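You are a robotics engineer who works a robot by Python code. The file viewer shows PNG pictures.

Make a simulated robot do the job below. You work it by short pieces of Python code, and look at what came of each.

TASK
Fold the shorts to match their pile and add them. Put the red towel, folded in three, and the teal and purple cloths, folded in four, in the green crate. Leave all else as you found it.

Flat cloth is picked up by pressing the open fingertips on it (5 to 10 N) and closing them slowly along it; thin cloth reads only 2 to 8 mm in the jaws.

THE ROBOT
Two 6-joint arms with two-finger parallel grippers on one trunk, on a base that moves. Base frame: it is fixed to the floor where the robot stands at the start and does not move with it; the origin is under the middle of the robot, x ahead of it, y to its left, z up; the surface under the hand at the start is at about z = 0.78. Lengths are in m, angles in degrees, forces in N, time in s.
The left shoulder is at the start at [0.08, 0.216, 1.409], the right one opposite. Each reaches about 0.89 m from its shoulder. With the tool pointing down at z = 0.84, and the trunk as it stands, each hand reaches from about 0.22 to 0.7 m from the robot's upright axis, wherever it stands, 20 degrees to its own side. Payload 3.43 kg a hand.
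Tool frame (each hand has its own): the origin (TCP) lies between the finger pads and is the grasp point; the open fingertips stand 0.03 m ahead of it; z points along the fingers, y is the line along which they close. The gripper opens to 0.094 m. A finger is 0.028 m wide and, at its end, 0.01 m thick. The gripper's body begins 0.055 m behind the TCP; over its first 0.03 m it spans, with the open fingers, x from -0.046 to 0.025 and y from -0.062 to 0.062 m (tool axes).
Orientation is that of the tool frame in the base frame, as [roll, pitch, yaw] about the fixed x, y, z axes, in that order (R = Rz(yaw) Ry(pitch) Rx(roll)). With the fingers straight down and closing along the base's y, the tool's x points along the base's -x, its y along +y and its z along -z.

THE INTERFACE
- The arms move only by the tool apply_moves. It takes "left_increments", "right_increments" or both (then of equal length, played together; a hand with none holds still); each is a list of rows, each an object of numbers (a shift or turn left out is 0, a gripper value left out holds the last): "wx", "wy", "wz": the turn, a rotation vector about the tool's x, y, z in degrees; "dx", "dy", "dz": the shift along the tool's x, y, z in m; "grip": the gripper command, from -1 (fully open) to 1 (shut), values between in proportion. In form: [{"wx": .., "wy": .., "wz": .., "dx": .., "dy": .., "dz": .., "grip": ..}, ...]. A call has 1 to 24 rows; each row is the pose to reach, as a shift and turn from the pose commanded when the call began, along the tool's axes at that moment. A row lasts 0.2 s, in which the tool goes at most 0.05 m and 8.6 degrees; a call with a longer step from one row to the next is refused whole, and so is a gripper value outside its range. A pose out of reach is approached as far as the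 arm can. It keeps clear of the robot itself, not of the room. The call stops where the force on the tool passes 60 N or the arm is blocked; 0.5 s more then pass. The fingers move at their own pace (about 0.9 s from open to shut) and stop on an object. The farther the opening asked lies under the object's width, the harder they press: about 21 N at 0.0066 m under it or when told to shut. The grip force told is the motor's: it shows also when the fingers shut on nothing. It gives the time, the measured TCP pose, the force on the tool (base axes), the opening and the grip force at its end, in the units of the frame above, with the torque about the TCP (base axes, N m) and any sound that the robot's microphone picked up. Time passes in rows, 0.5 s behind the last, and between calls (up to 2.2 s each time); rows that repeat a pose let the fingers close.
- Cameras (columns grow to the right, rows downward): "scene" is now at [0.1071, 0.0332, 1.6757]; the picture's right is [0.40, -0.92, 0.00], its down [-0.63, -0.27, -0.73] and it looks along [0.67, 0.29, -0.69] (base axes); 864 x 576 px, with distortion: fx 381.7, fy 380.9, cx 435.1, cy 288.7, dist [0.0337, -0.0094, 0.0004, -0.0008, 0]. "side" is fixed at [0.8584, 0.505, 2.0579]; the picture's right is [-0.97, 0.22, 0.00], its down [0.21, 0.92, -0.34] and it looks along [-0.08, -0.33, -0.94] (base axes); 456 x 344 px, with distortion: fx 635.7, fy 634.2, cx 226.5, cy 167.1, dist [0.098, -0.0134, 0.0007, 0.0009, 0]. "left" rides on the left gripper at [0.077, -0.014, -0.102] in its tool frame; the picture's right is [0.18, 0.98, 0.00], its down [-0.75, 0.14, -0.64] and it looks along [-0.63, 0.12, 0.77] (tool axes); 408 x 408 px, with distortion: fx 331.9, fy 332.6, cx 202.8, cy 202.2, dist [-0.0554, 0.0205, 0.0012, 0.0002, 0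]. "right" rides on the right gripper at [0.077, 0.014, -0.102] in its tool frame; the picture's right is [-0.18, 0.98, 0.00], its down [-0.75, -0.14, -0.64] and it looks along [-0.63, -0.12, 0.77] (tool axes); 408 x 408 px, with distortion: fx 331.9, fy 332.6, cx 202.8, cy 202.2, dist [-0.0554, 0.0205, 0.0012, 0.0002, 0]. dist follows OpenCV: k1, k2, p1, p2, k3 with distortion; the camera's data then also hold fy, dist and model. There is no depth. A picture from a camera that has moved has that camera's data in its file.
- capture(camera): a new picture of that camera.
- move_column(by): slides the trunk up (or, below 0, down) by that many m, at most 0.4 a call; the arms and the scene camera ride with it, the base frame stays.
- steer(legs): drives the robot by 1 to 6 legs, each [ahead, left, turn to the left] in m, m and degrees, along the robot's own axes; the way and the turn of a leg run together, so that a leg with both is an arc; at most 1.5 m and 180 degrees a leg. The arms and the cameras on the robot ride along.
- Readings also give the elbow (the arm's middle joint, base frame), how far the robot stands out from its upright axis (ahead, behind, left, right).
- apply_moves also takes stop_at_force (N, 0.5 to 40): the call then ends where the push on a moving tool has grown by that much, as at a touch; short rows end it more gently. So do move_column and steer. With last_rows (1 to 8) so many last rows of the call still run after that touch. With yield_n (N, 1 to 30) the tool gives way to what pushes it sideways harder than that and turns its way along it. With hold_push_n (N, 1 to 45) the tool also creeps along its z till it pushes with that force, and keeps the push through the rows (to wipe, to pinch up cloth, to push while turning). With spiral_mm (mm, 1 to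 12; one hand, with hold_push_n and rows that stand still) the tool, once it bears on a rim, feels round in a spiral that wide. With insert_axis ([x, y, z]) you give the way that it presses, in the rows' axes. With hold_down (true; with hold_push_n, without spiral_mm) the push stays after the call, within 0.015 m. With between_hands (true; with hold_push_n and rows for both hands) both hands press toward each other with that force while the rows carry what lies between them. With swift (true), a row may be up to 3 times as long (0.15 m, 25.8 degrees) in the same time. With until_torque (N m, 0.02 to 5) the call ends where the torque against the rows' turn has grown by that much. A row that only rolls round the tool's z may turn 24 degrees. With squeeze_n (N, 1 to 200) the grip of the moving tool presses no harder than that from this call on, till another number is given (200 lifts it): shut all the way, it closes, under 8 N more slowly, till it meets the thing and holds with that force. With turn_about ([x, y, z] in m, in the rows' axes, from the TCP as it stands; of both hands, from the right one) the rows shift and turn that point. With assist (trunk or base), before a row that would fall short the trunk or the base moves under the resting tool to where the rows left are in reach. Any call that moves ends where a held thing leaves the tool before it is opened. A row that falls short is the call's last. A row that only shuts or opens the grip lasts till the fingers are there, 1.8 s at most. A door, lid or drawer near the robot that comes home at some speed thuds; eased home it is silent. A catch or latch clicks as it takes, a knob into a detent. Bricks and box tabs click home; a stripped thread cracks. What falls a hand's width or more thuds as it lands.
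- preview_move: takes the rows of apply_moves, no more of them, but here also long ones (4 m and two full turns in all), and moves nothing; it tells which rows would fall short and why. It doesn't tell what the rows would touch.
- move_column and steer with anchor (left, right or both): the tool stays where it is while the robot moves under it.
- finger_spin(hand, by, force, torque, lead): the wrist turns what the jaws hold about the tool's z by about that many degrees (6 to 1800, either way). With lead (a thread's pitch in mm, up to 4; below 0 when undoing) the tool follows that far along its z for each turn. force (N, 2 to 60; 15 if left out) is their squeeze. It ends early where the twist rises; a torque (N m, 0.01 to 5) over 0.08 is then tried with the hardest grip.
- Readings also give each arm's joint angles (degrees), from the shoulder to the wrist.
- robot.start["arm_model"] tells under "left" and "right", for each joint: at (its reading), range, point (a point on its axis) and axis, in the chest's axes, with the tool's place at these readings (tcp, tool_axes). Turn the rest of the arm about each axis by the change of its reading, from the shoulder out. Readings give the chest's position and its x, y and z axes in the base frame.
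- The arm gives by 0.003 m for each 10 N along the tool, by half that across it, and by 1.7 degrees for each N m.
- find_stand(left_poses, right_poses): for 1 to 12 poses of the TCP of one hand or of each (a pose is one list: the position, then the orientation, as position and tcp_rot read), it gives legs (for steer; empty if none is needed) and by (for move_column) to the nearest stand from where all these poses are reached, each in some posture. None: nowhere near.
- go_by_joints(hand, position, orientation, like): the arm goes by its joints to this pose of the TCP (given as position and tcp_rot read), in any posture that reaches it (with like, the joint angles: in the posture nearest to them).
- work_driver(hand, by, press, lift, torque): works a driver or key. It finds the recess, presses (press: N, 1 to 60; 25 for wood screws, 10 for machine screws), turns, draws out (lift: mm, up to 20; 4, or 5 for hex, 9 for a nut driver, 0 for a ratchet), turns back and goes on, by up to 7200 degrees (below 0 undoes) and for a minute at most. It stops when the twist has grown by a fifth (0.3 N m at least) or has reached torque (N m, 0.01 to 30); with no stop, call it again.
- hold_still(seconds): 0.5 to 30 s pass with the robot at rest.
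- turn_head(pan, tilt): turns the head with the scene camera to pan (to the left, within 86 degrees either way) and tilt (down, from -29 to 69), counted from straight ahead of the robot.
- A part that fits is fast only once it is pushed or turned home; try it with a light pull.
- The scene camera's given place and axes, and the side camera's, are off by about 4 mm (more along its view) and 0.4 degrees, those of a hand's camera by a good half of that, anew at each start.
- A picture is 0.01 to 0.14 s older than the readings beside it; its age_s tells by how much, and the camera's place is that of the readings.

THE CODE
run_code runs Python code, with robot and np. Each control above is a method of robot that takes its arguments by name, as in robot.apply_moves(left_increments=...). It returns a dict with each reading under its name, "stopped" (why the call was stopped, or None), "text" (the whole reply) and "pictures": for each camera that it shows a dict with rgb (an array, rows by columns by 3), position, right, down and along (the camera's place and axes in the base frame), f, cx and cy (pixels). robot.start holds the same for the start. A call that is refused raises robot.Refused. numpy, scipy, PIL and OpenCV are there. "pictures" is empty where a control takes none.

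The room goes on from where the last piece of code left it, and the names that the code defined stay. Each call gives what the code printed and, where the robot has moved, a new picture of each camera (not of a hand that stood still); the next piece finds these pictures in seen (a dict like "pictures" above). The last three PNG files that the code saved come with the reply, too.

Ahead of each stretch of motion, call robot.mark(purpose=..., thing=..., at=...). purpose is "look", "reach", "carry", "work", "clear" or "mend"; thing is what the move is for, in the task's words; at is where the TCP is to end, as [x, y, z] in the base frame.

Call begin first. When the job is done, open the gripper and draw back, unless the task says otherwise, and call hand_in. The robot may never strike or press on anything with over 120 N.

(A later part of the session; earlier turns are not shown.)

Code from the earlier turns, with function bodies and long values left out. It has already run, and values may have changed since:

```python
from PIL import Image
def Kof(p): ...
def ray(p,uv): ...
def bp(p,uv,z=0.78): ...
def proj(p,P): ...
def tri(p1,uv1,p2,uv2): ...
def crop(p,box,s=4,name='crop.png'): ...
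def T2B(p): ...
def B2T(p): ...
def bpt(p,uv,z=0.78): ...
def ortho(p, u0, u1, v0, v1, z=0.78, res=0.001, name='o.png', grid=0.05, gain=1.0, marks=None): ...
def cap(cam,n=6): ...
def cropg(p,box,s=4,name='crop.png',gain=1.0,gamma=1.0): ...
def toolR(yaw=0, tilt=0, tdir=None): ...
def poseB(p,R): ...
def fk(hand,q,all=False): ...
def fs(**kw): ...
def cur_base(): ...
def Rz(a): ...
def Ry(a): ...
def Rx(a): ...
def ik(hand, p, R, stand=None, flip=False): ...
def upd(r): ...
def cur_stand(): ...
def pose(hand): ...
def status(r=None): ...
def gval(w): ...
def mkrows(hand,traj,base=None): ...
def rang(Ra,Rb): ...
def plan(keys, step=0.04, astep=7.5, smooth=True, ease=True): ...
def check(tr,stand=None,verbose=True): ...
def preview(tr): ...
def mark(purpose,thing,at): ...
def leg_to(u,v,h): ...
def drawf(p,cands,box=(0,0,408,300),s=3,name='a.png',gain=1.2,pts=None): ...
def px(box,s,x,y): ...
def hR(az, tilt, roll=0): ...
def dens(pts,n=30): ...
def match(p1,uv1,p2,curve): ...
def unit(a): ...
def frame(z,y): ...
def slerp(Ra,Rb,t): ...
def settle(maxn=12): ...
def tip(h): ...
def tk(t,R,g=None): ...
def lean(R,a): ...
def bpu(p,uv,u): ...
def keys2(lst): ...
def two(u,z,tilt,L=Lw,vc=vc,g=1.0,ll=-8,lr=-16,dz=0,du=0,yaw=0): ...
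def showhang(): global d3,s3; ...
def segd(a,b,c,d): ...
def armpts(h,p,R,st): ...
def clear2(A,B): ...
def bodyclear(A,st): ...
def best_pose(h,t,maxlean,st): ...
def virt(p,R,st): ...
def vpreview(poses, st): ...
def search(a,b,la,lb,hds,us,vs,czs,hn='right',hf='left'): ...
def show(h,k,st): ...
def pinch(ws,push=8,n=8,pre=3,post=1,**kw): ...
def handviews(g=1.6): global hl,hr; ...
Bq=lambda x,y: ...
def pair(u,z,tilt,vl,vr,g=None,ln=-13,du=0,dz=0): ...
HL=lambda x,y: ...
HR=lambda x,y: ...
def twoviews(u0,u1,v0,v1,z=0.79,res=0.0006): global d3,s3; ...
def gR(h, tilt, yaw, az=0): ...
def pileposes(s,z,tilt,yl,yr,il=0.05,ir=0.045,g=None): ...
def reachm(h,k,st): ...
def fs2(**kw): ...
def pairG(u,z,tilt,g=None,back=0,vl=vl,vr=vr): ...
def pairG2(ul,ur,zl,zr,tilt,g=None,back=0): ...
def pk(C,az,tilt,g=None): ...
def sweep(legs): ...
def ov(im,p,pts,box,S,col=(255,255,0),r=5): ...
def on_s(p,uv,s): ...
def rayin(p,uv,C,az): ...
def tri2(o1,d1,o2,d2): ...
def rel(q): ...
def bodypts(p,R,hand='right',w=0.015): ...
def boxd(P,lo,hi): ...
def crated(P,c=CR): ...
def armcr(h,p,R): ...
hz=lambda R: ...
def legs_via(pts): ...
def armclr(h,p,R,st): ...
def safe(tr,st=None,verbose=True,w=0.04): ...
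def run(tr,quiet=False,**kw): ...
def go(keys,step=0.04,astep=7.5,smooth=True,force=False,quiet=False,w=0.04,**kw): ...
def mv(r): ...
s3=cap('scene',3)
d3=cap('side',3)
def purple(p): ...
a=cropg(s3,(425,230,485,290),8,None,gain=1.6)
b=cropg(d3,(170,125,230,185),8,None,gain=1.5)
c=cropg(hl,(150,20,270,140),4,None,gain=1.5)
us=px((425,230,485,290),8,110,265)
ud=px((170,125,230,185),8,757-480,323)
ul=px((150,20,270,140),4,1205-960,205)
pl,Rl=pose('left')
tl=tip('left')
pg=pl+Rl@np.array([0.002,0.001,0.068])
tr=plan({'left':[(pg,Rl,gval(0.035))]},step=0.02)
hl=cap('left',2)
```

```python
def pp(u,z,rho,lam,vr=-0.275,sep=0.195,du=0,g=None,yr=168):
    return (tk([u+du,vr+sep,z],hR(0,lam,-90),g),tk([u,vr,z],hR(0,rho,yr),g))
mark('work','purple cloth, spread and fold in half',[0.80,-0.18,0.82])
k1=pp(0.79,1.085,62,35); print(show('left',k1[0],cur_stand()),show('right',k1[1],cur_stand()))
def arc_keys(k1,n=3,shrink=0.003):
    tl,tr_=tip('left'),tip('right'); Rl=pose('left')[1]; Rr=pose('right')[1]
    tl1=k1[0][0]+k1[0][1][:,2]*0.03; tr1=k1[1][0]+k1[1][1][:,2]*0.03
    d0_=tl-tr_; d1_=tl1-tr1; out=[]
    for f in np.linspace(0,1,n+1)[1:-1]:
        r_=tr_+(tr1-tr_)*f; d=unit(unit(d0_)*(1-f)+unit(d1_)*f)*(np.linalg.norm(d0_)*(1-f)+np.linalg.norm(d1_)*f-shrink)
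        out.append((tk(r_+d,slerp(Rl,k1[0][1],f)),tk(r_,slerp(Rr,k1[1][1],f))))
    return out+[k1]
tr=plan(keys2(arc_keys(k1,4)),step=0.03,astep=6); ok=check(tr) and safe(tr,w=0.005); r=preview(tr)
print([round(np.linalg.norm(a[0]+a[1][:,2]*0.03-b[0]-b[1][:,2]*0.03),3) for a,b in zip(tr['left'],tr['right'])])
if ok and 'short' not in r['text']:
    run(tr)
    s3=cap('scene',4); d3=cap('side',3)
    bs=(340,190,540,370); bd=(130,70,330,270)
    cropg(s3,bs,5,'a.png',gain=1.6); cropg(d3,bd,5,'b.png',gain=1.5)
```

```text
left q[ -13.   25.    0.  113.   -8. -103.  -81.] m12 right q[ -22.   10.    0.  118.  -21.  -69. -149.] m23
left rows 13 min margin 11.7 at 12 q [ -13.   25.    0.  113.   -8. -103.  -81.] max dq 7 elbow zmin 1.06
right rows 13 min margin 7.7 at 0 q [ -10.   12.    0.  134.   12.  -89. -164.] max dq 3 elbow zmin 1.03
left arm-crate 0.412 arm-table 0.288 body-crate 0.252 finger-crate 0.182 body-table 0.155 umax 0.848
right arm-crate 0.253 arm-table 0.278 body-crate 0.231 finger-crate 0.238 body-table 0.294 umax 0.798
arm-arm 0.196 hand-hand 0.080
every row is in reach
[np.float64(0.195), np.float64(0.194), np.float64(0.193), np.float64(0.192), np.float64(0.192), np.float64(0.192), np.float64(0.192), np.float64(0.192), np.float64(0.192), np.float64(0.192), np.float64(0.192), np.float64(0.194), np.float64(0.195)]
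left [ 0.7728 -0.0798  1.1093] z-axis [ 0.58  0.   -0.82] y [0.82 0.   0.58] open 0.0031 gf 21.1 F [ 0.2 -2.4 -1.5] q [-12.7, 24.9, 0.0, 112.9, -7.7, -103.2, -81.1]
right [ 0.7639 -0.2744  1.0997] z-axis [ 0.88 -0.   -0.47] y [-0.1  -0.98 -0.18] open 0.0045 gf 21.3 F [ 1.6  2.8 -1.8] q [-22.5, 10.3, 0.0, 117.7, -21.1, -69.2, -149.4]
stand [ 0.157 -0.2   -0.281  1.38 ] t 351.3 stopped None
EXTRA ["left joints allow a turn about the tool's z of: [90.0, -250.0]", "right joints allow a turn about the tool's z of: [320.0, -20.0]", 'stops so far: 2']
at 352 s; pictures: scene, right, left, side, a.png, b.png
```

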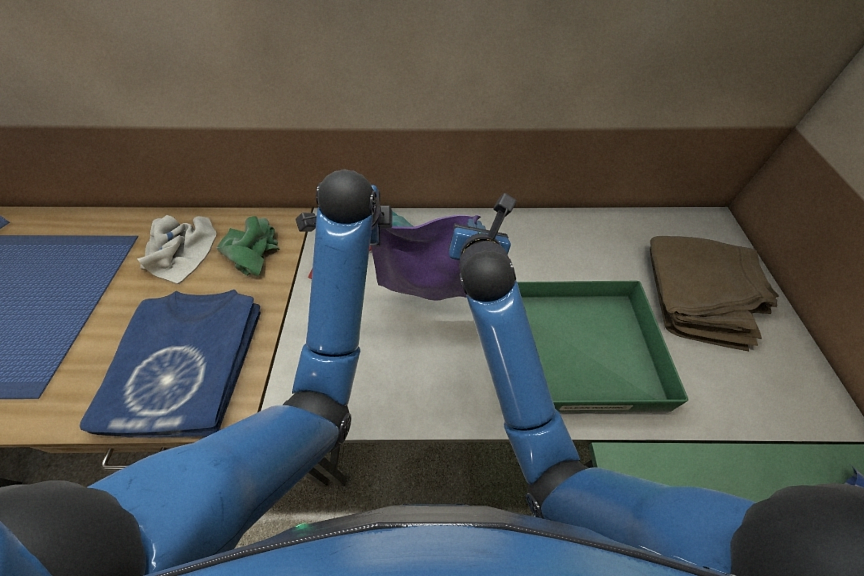

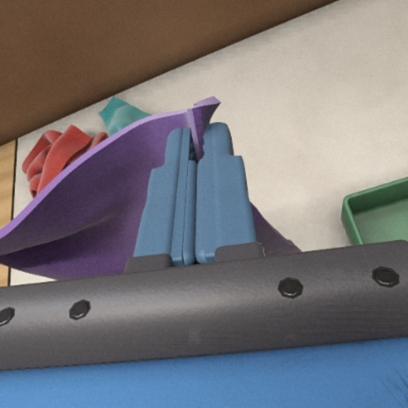

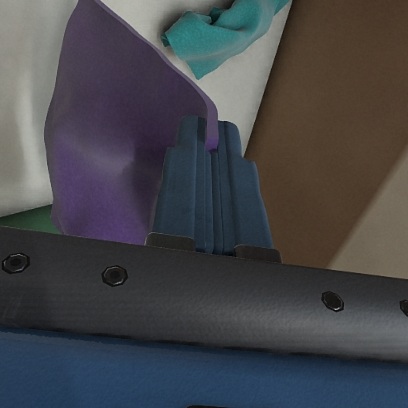

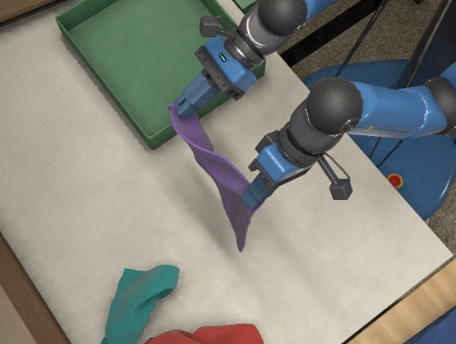

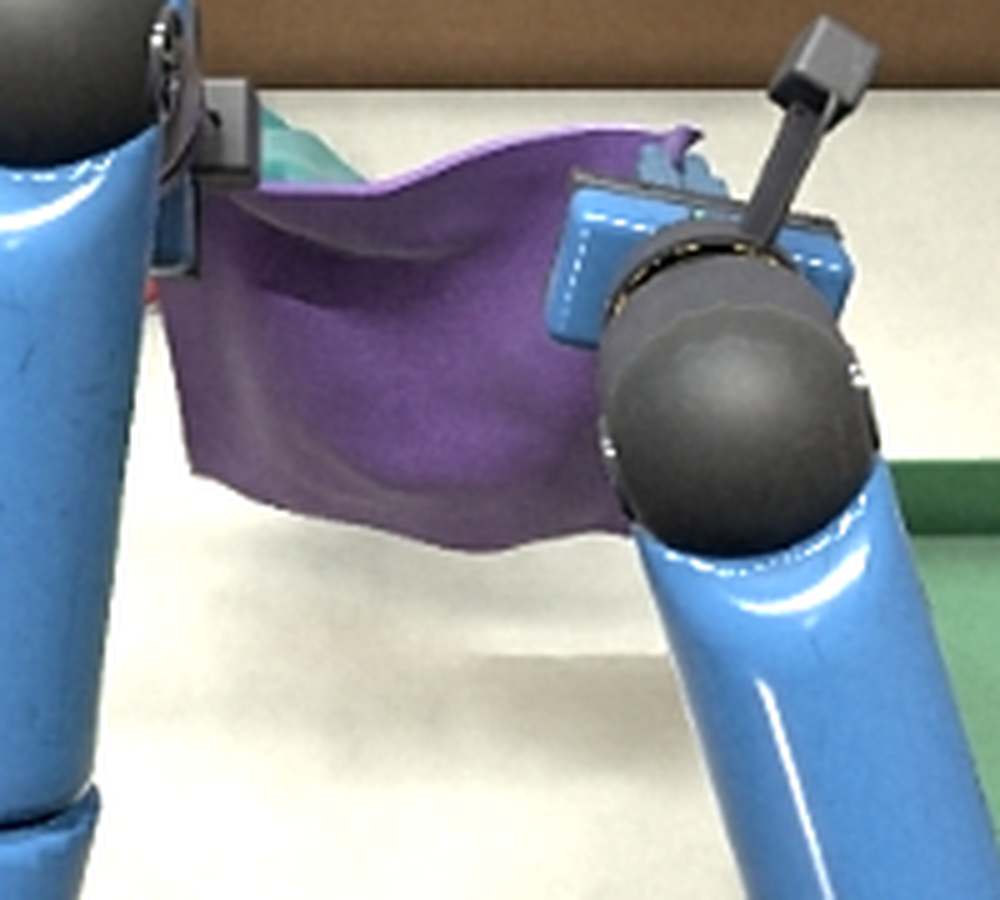

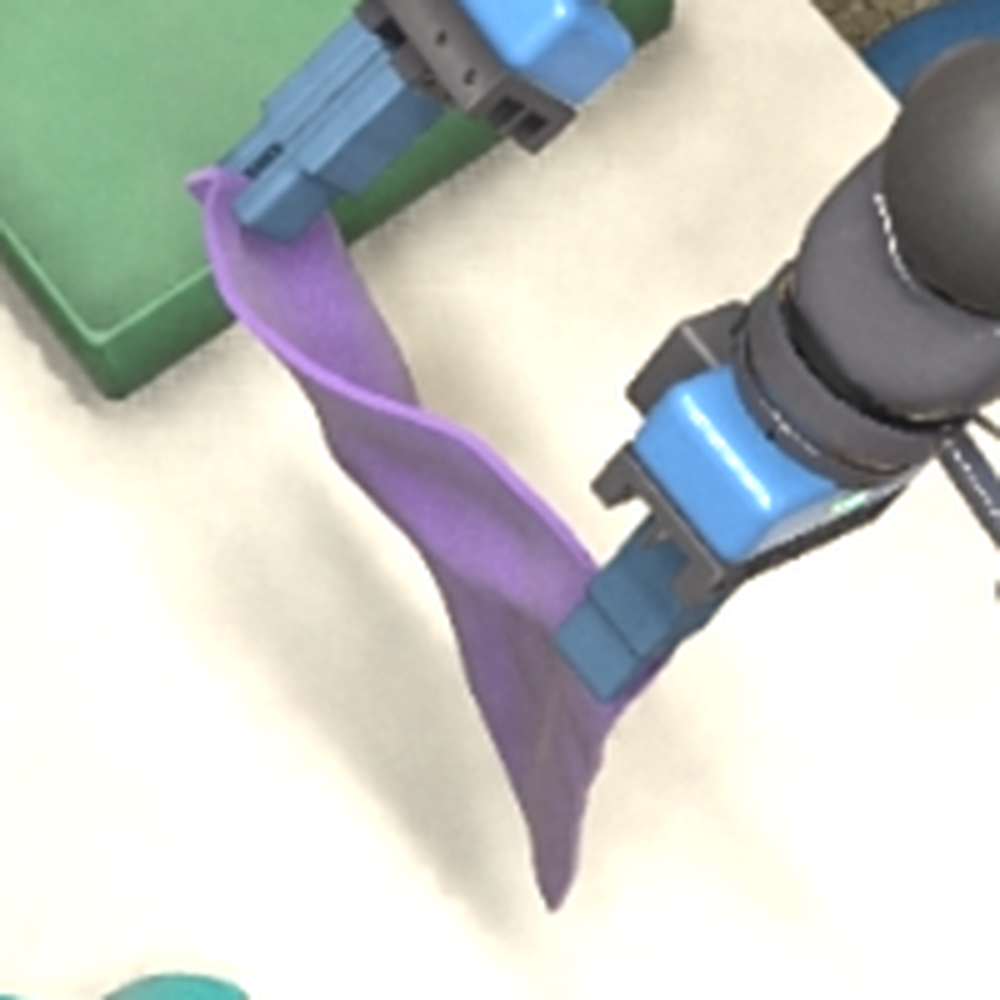

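```python
s3=cap('scene',4); d3=cap('side',3); hl=cap('left',2); hr=cap('right',2)
P,e=tri(s3,px(bs,5,193,470),d3,px(bd,5,553,908)); print('C',B2T(P).round(3),e)
cv=dens([px(bd,5,x,y) for x,y in [(553,908),(500,750),(455,620),(430,560),(340,465),(300,385)]])
for xy in [(300,510),(480,550),(600,530)]: print(match(s3,px(bs,5,*xy),d3,cv))
a=cropg(s3,bs,3.5,None,gain=1.6); b=cropg(d3,(130,70,330,250),3.5,None,gain=1.5); Image.fromarray(np.hstack([np.array(a),np.array(b)])).save('a.png')
a=cropg(hl,(0,0,330,280),2.2,None,gain=1.5); b=cropg(hr,(0,0,330,280),2.2,None,gain=1.3); Image.fromarray(np.hstack([np.array(a),np.array(b)])).save('h.png')
```

```text
C [ 0.814 -0.062  0.861] 0.004180589799049933
[([0.798, -0.113, 0.847], np.float64(0.0007))]
[([0.771, -0.202, 0.851], np.float64(0.0002))]
[([0.777, -0.261, 0.86], np.float64(0.0007))]
at 352 s; pictures: a.png, h.png
```

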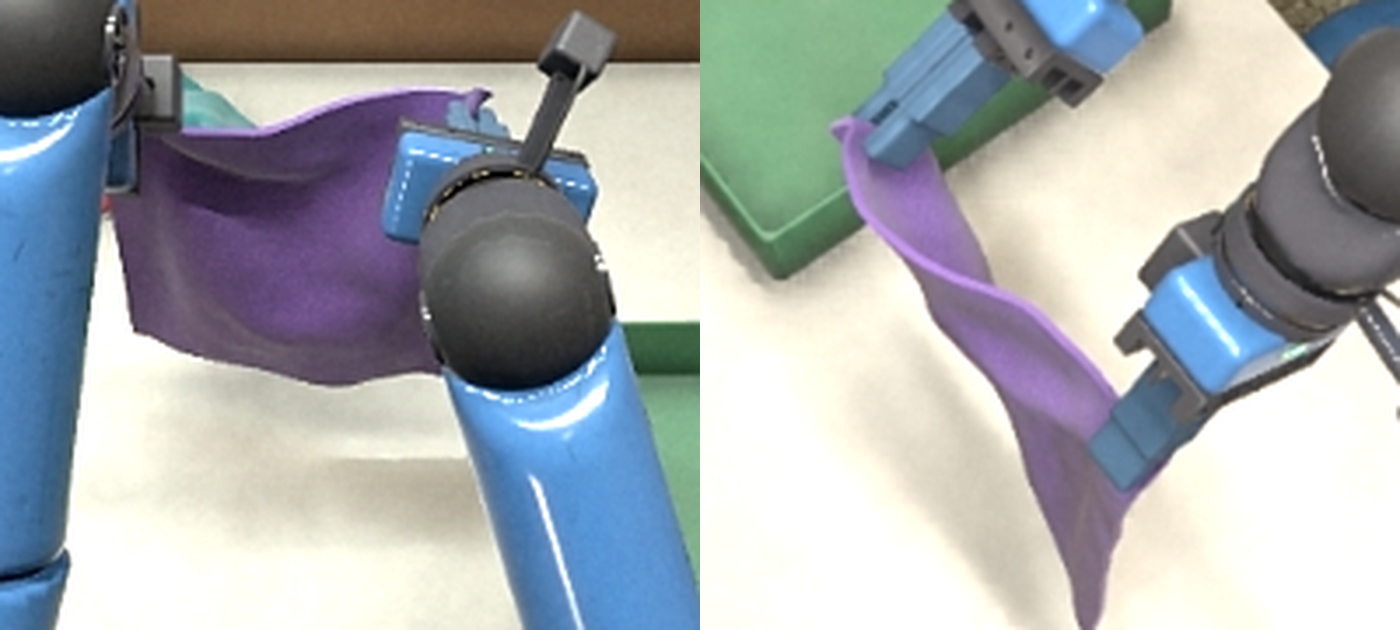

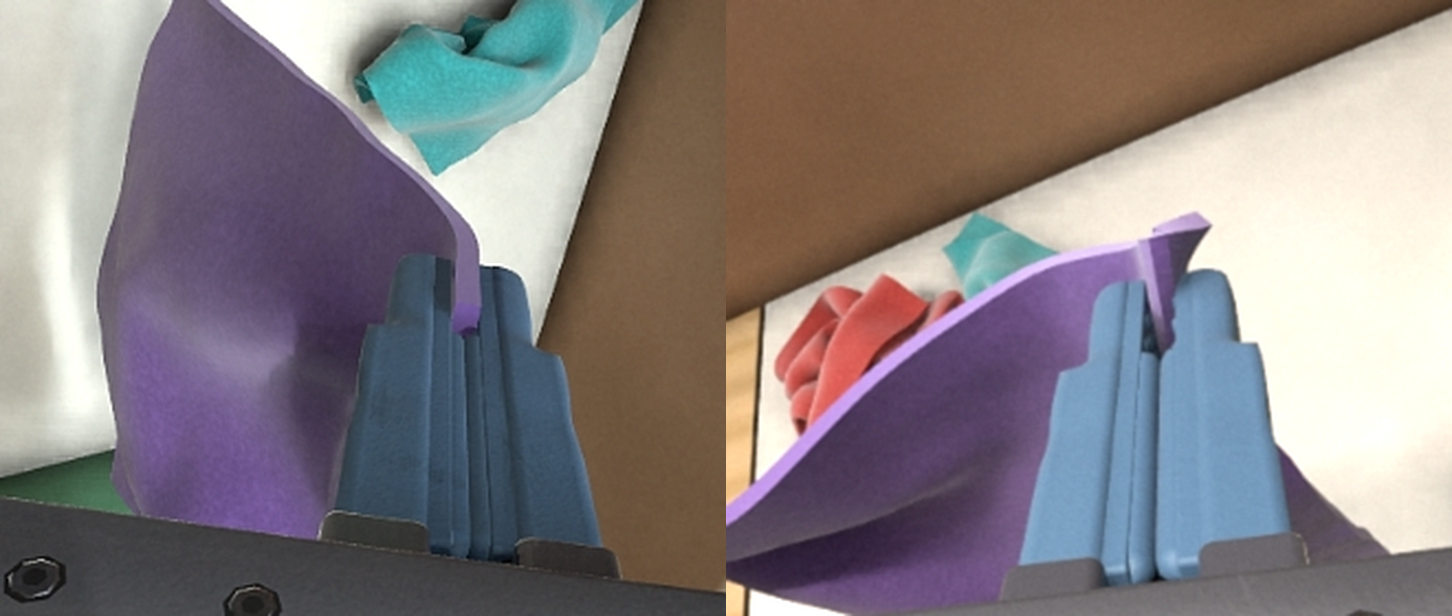

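```python
sep=0.202
ks=[pp(0.84,1.04,62,35,sep=sep),pp(0.845,1.012,62,35,sep=sep),pp(0.80,1.0,64,37,sep=sep),pp(0.735,0.975,66,42,sep=sep),pp(0.68,0.94,64,42,sep=sep),pp(0.638,0.895,58,38,sep=sep)]
tr=plan(keys2(ks),step=0.022,astep=6); ok=check(tr) and safe(tr,w=0.005); r=preview(tr)
if ok and 'short' not in r['text']:
    run(tr); twoviews(0.55,0.90,-0.38,0.02,z=0.783,res=0.0006)
```

```text
left rows 16 min margin 14.1 at 0 q [ -12.   26.    0.  110.   -7. -101.  -81.] max dq 5 elbow zmin 1.02
right rows 16 min margin 22.6 at 0 q [ -22.   11.    0.  115.  -21.  -67. -149.] max dq 5 elbow zmin 1.02
left arm-crate 0.372 arm-table 0.277 body-crate 0.254 finger-crate 0.276 body-table 0.144 umax 0.853
right arm-crate 0.209 arm-table 0.241 body-crate 0.057 finger-crate 0.084 body-table 0.111 umax 0.851
arm-arm 0.197 hand-hand 0.082
every row is in reach
left [ 0.6188 -0.0729  0.9184] z-axis [ 0.61 -0.   -0.79] y [0.79 0.   0.61] open 0.0031 gf 20.9 F [ 0.6 -0.2 -0.1] q [-18.7, -12.8, 0.0, 120.7, -11.9, -71.9, -70.9]
right [ 0.6123 -0.2751  0.9102] z-axis [ 0.85  0.   -0.53] y [-0.11 -0.98 -0.17] open 0.0045 gf 20.9 F [1.9 0.8 1.2] q [-35.0, -17.5, 0.0, 113.4, -38.7, -50.2, -121.0]
stand [ 0.157 -0.2   -0.281  1.38 ] t 355.8 stopped None
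EXTRA ["left joints allow a turn about the tool's z of: [100.0, -240.0]", "right joints allow a turn about the tool's z of: [290.0, -50.0]", 'stops so far: 2']
at 356 s; pictures: scene, right, left, side, o.png
```

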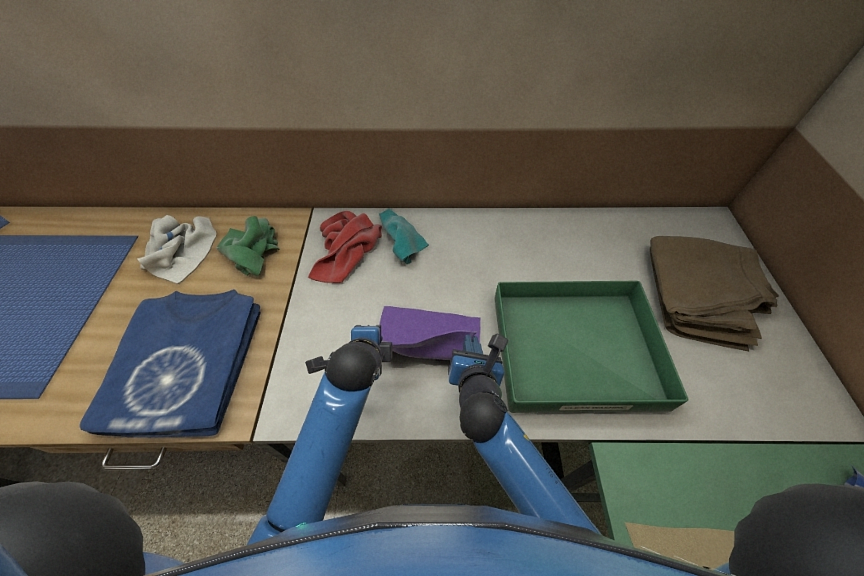

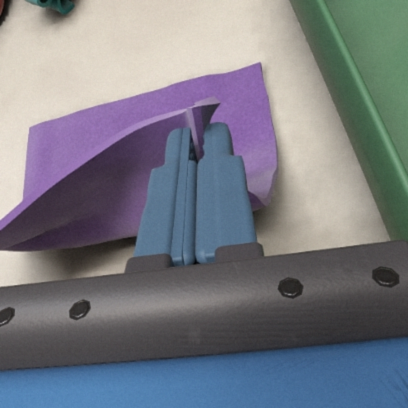

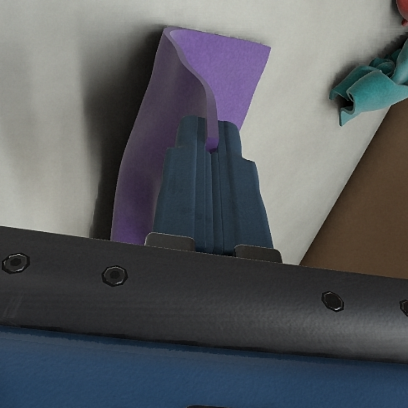

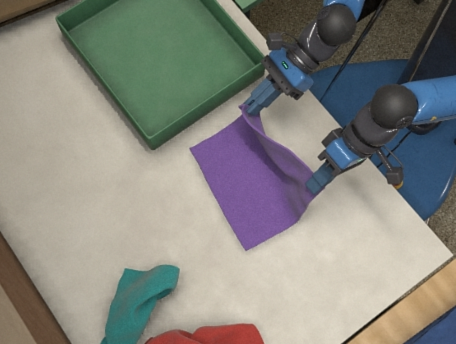

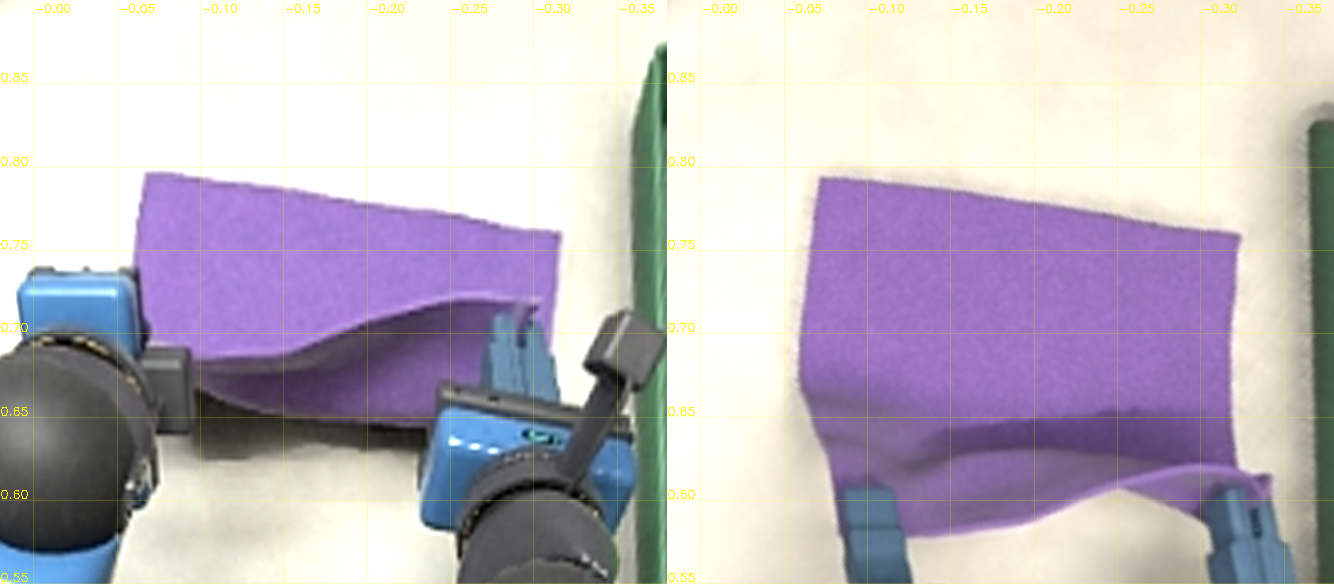

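```python
Cc=np.array([0.795,-0.069,0]); Bc=np.array([0.760,-0.320,0]); e=unit(Bc-Cc); m=np.array([-e[1],e[0],0]); azm=np.degrees(np.arctan2(m[1],m[0])); print(m,azm)
tl=Cc-0.021*m+0.018*e; tr_=Bc-0.024*m-0.028*e
def ff(a,z,rho,lam,g=None):
    return (tk(tl-a*m+[0,0,z],hR(azm,lam,-90),g),tk(tr_-a*m+[0,0,z],hR(azm,rho,178),g))
ks=[ff(0.085,0.885,45,22),ff(0.045,0.858,25,2),ff(0.012,0.818,8,-14)]
tr=plan(keys2(ks),step=0.018,astep=6); ok=check(tr) and safe(tr,w=0.005); r=preview(tr)
k=ff(0,0.791,0,-20); print(show('left',k[0],cur_stand()),show('right',k[1],cur_stand()))
if ok and 'short' not in r['text']:
    run(tr); twoviews(0.60,0.85,-0.38,0.02,z=0.783,res=0.0006); handviews(1.4)
```

```text
[ 0.99041745 -0.13810602  0.        ] -7.9382645235454925
left rows 10 min margin 14.1 at 6 q [ -10.   25.    0.   75.    0. -101.  -87.] max dq 18 elbow zmin 1.02
right rows 10 min margin 17.9 at 9 q [ -16.   20.    0.   76.   -3.  -89. -154.] max dq 9 elbow zmin 1.02
left arm-crate 0.337 arm-table 0.266 body-crate 0.225 finger-crate 0.260 body-table 0.105 umax 0.856
right arm-crate 0.207 arm-table 0.247 body-crate 0.055 finger-crate 0.053 body-table 0.115 umax 0.808
arm-arm 0.204 hand-hand 0.089
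every row is in reach
left q[-10.  52.   0.  17.   1. -88. -88.] m-40 right q[ -14.   28.    0.   59.   -0.  -87. -156.] m16
left [ 0.7677 -0.0834  0.8479] z-axis [-0.24  0.04 -0.97] y [ 0.96 -0.13 -0.24] open 0.0031 gf 20.7 F [ 1.8  0.3 -2.2] q [-10.2, 46.3, 0.0, 30.3, 0.4, -90.7, -87.4]
right [ 0.7252 -0.287   0.8474] z-axis [ 0.14 -0.02 -0.99] y [-0.18 -0.98 -0.01] open 0.0045 gf 20.1 F [ 0.5 -1.5  1.2] q [-16.3, 20.1, 0.0, 76.3, -3.1, -88.9, -153.9]
stand [ 0.157 -0.2   -0.281  1.38 ] t 359.3 stopped None
EXTRA ["left joints allow a turn about the tool's z of: [80.0, -260.0]", "right joints allow a turn about the tool's z of: [320.0, -10.0]", 'stops so far: 2']
at 359 s; pictures: scene, right, left, side, o.png, h.png
```

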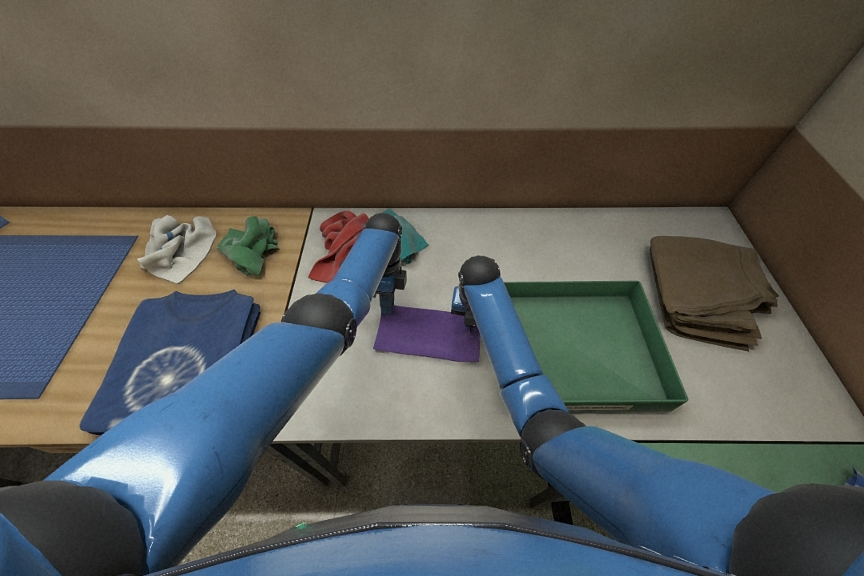

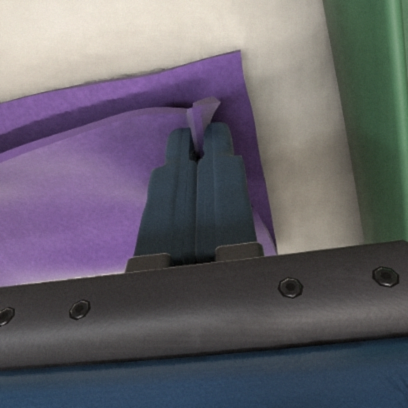

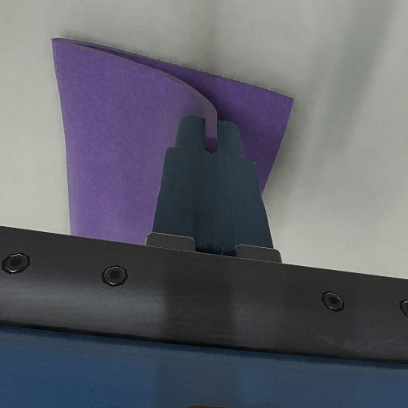

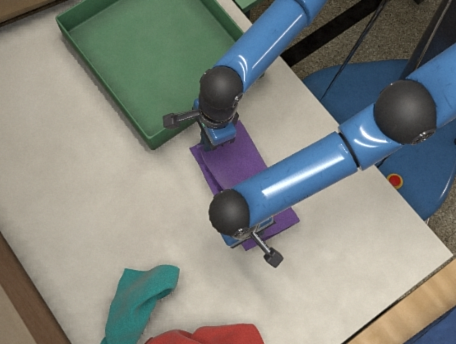

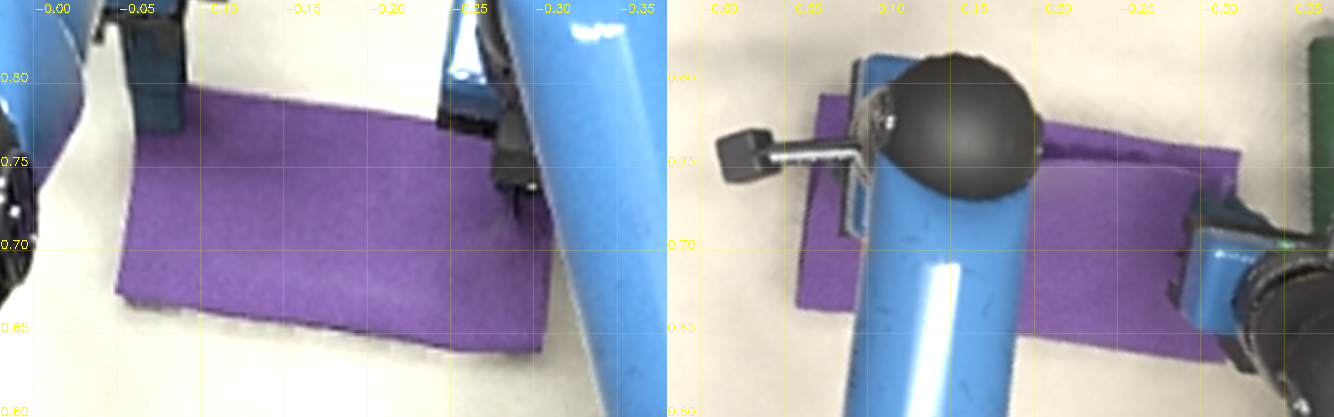

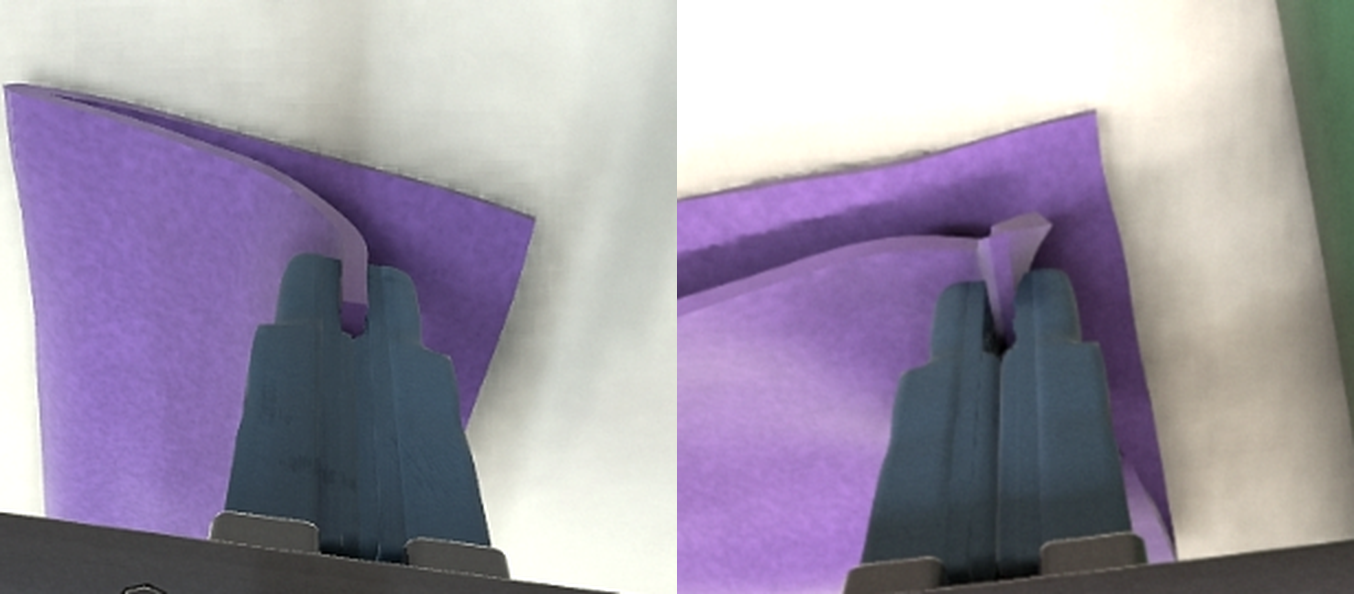

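```python
k=ff(-0.001,0.793,0,-6)
tr=plan(keys2([k]),step=0.012,astep=4)
for w in [0.02,0.04,0.052,0.052]:
    tr['left'].append((k[0][0],k[0][1],gval(w))); tr['right'].append((k[1][0],k[1][1],gval(w+0.004)))
print(check(tr),safe(tr,w=0.056)); run(tr,quiet=True)
handviews(1.4); Image.open('h.png').save('a.png')
mark('clear','purple cloth folded in half',k[1][0]+[0,0,0.04])
go({'left':[(k[0][0]+[0,0,0.04],k[0][1])],'right':[(k[1][0]+[0,0,0.04],k[1][1])]},step=0.02,w=0.056)
handviews(1.4)
```

```text
left rows 7 min margin 26.1 at 0 q [-10.  45.   0.  32.   0. -89. -87.] max dq 4 elbow zmin 1.13
right rows 7 min margin 16.0 at 2 q [ -14.   28.    0.   59.    0.  -88. -156.] max dq 9 elbow zmin 1.06
left arm-crate 0.328 arm-table 0.247 body-crate 0.222 finger-crate 0.254 body-table 0.091 umax 0.856
right arm-crate 0.196 arm-table 0.248 body-crate 0.033 finger-crate 0.021 body-table 0.098 umax 0.838
arm-arm 0.208 hand-hand 0.098
True True
left [ 0.7756 -0.0846  0.8633] z-axis [-0.1   0.01 -0.99] y [ 0.99 -0.14 -0.1 ] open 0.052 gf 0.1 F [-0.9 -0.5 -0.3] q [-10.1, 37.8, 0.0, 50.2, 0.3, -93.9, -87.4]
right [ 0.7408 -0.2883  0.8629] z-axis [ 0.  0. -1.] y [-0.17 -0.99 -0.  ] open 0.0563 gf 0.1 F [ 1.2 -1.9  0.3] q [-14.5, 27.5, 0.0, 67.9, 0.0, -95.3, -156.1]
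stand [ 0.158 -0.2   -0.281  1.38 ] t 363.4 stopped None
EXTRA ["left joints allow a turn about the tool's z of: [80.0, -260.0]", "right joints allow a turn about the tool's z of: [320.0, -10.0]", 'stops so far: 2']
at 363 s; pictures: scene, right, left, side, a.png, h.png
```

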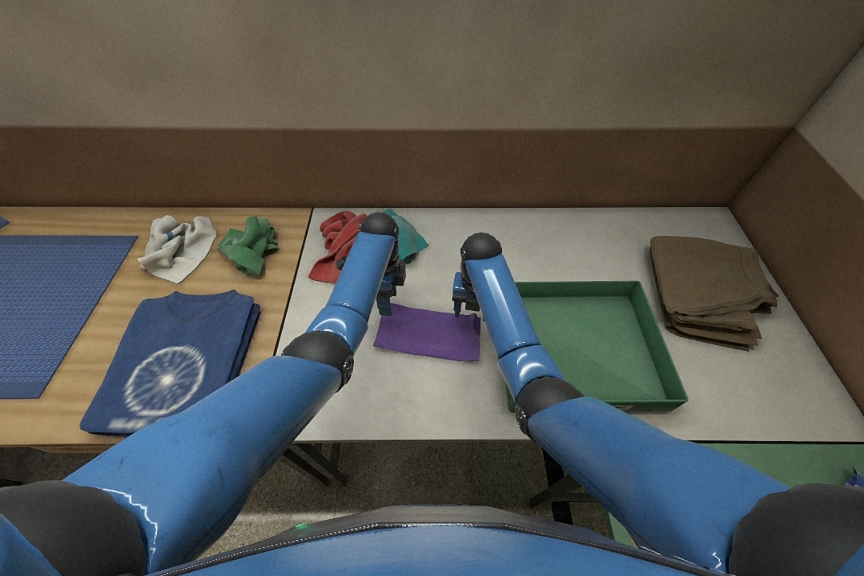

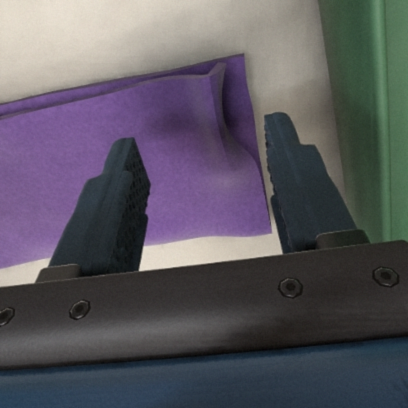

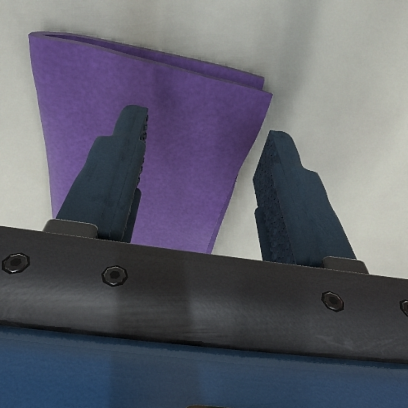

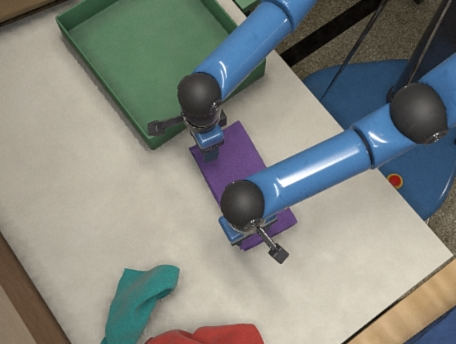

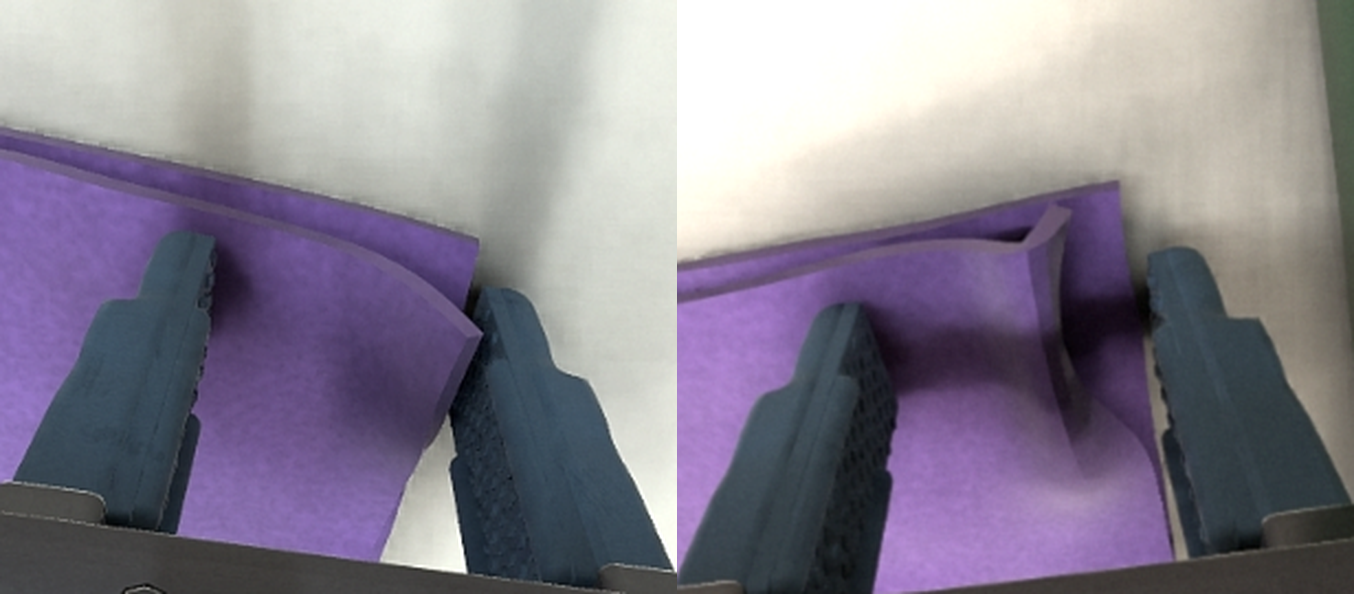

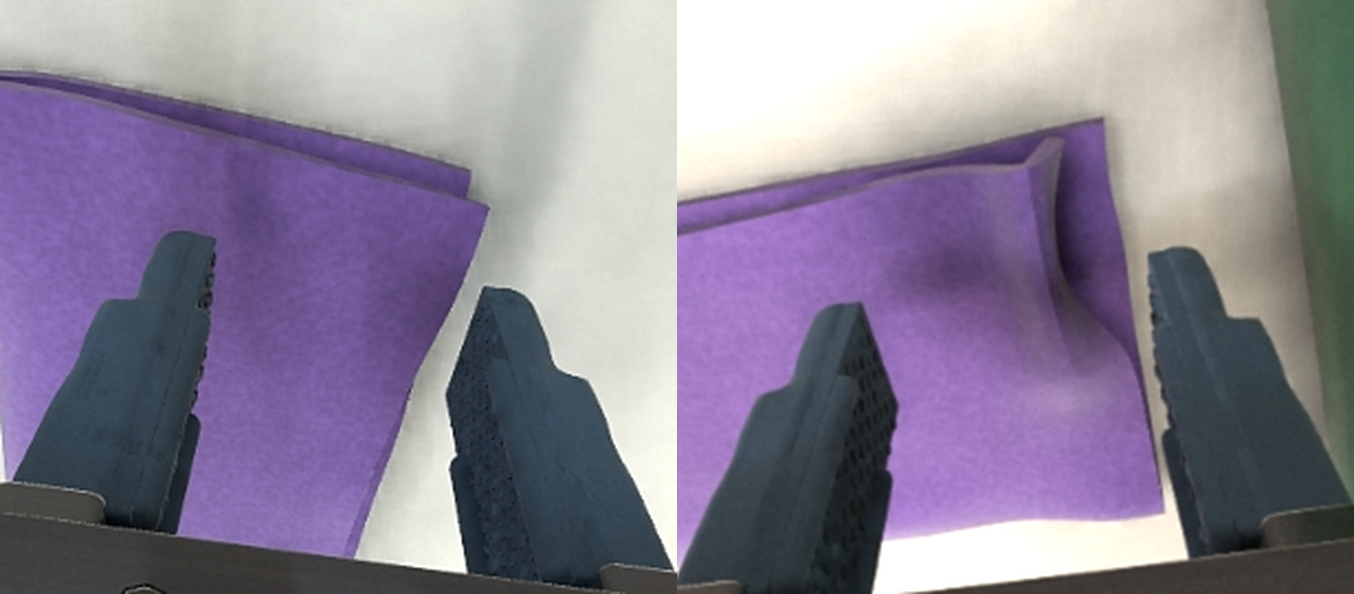

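```python
Mc=(Cc+Bc)/2-0.064*m; RM=toolR(180+azm,0); print(Mc)
mark('reach','purple cloth, middle of the strip',Mc+[0,0,0.817])
go({'left':[tk([0.74,0.06,0.88],toolR(-90,15,0))],'right':[tk(Mc+[0,0,0.815],RM,gval(0.062))]},step=0.03,w=0.062)
twoviews(0.60,0.85,-0.38,0.02,z=0.786,res=0.0006)
hr=cap('right',3); drawf(hr,[(tk(Mc+[0,0,0.787],RM)[0],RM,0.062)],box=(0,0,408,280),s=2.5,name='a.png',gain=1.3)
```

```text
[ 0.71411328 -0.18566121  0.        ]
left [0.7327 0.0602 0.9096] z-axis [ 0.26 -0.   -0.97] y [ 0.97 -0.01  0.26] open 0.052 gf 0.1 F [-0.2 -2.  -0.2] q [6.1, 15.4, 0.0, 93.6, 1.5, -94.2, -95.9]
right [ 0.715  -0.1854  0.8451] z-axis [-0. -0. -1.] y [-0.15 -0.99  0.  ] open 0.0625 gf 0.0 F [ 0.2 -1.7 -1.5] q [-26.1, 30.1, 0.0, 60.4, -0.2, -90.6, -145.8]
stand [ 0.157 -0.2   -0.287  1.38 ] t 365.0 stopped None
EXTRA ["left joints allow a turn about the tool's z of: [70.0, -260.0]", "right joints allow a turn about the tool's z of: [310.0, -20.0]", 'stops so far: 2']
at 365 s; pictures: scene, right, left, side, o.png, a.png
```

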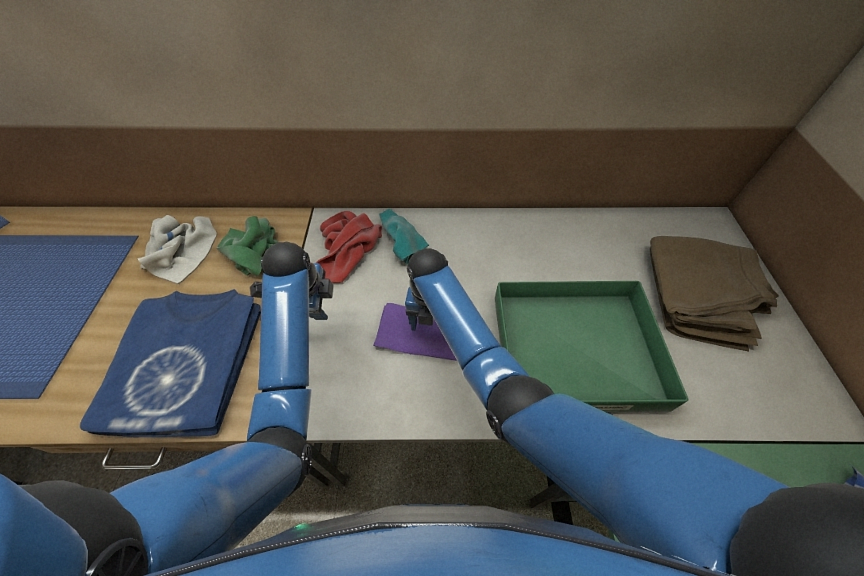

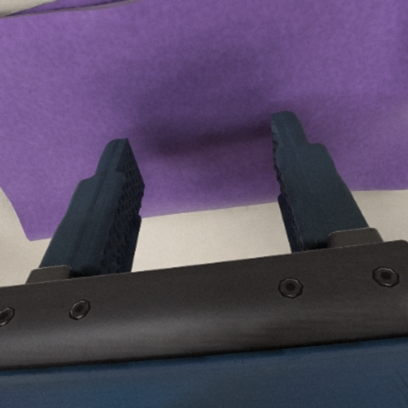

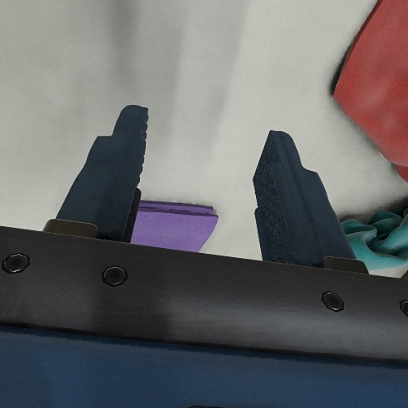

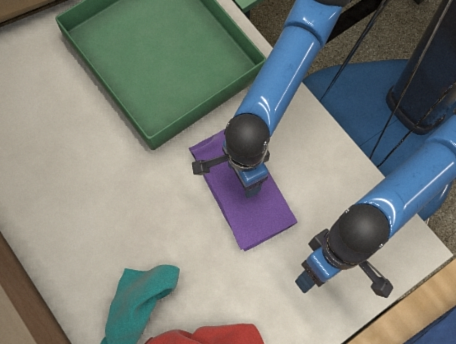

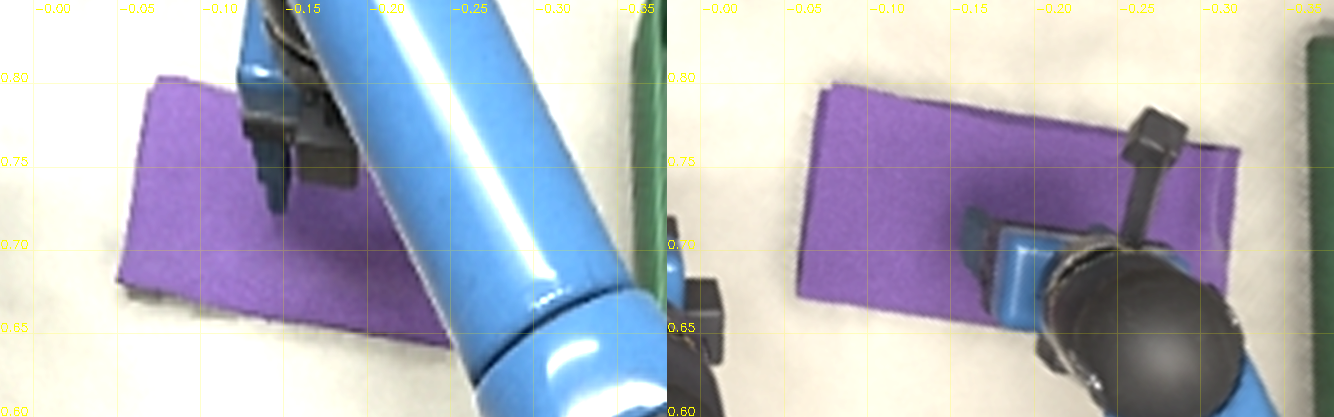

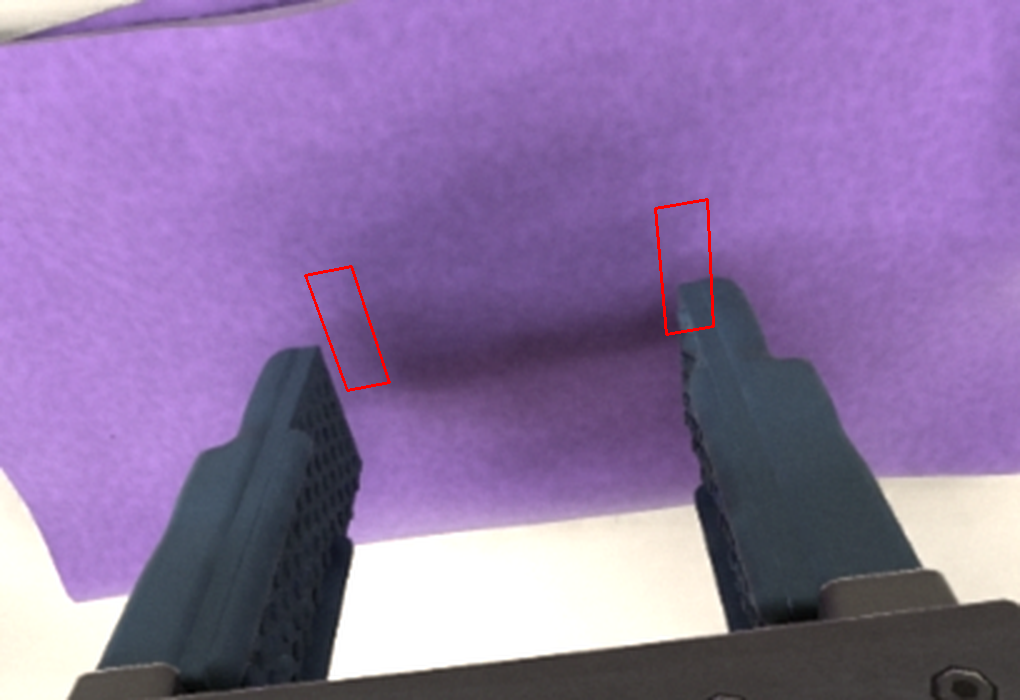

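```python
Mc=np.array([0.715,-0.187,0])
go({'right':[tk(Mc+[0,0,0.786],RM)]},step=0.015,quiet=True,w=0.062)
mark('work','purple cloth, pinch up the second fold',Mc+[0,0,0.817])
def pinch1(h,w0,wend,push=7,n=6,pre=2,**kw):
    g0=gval(w0); rr=[dict(grip=g0)]*pre+[dict(grip=float(x)) for x in np.linspace(g0,gval(wend),n+1)[1:]]+[dict(grip=1.0)]*2
    r=mv(robot.apply_moves(**{h+'_increments':rr},hold_push_n=push,**kw)); status(r); return r
pinch1('right',0.062,0.022)
s3=cap('scene',3); d3=cap('side',3); hr=cap('right',2); hl=cap('left',2)
cropg(d3,(175,110,315,265),6,'a.png',gain=1.4); cropg(hr,(0,0,408,280),2.5,'h.png',gain=1.3)
```

```text
left [0.7325 0.0598 0.9096] z-axis [ 0.26  0.   -0.97] y [ 0.97 -0.01  0.26] open 0.052 gf 0.0 F [ 2.  -2.8 -1.8] q [6.0, 15.5, 0.0, 93.4, 1.4, -94.2, -95.8]
right [ 0.7153 -0.1872  0.8183] z-axis [ 0.  0. -1.] y [-0.14 -0.99 -0.01] open 0.0124 gf 19.0 F [ 2.3 -1.8  5.7] q [-25.7, 30.7, 0.0, 54.4, 0.2, -84.8, -146.8]
stand [ 0.157 -0.2   -0.287  1.38 ] t 368.5 stopped None
EXTRA ['left_mean force: [2.09, -2.57, -1.79]', 'right_mean force: [1.85, -0.3, 7.04]', "right joints allow a turn about the tool's z of: [320.0, -20.0]", 'stops so far: 2']
at 368 s; pictures: scene, right, side, a.png, h.png
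```

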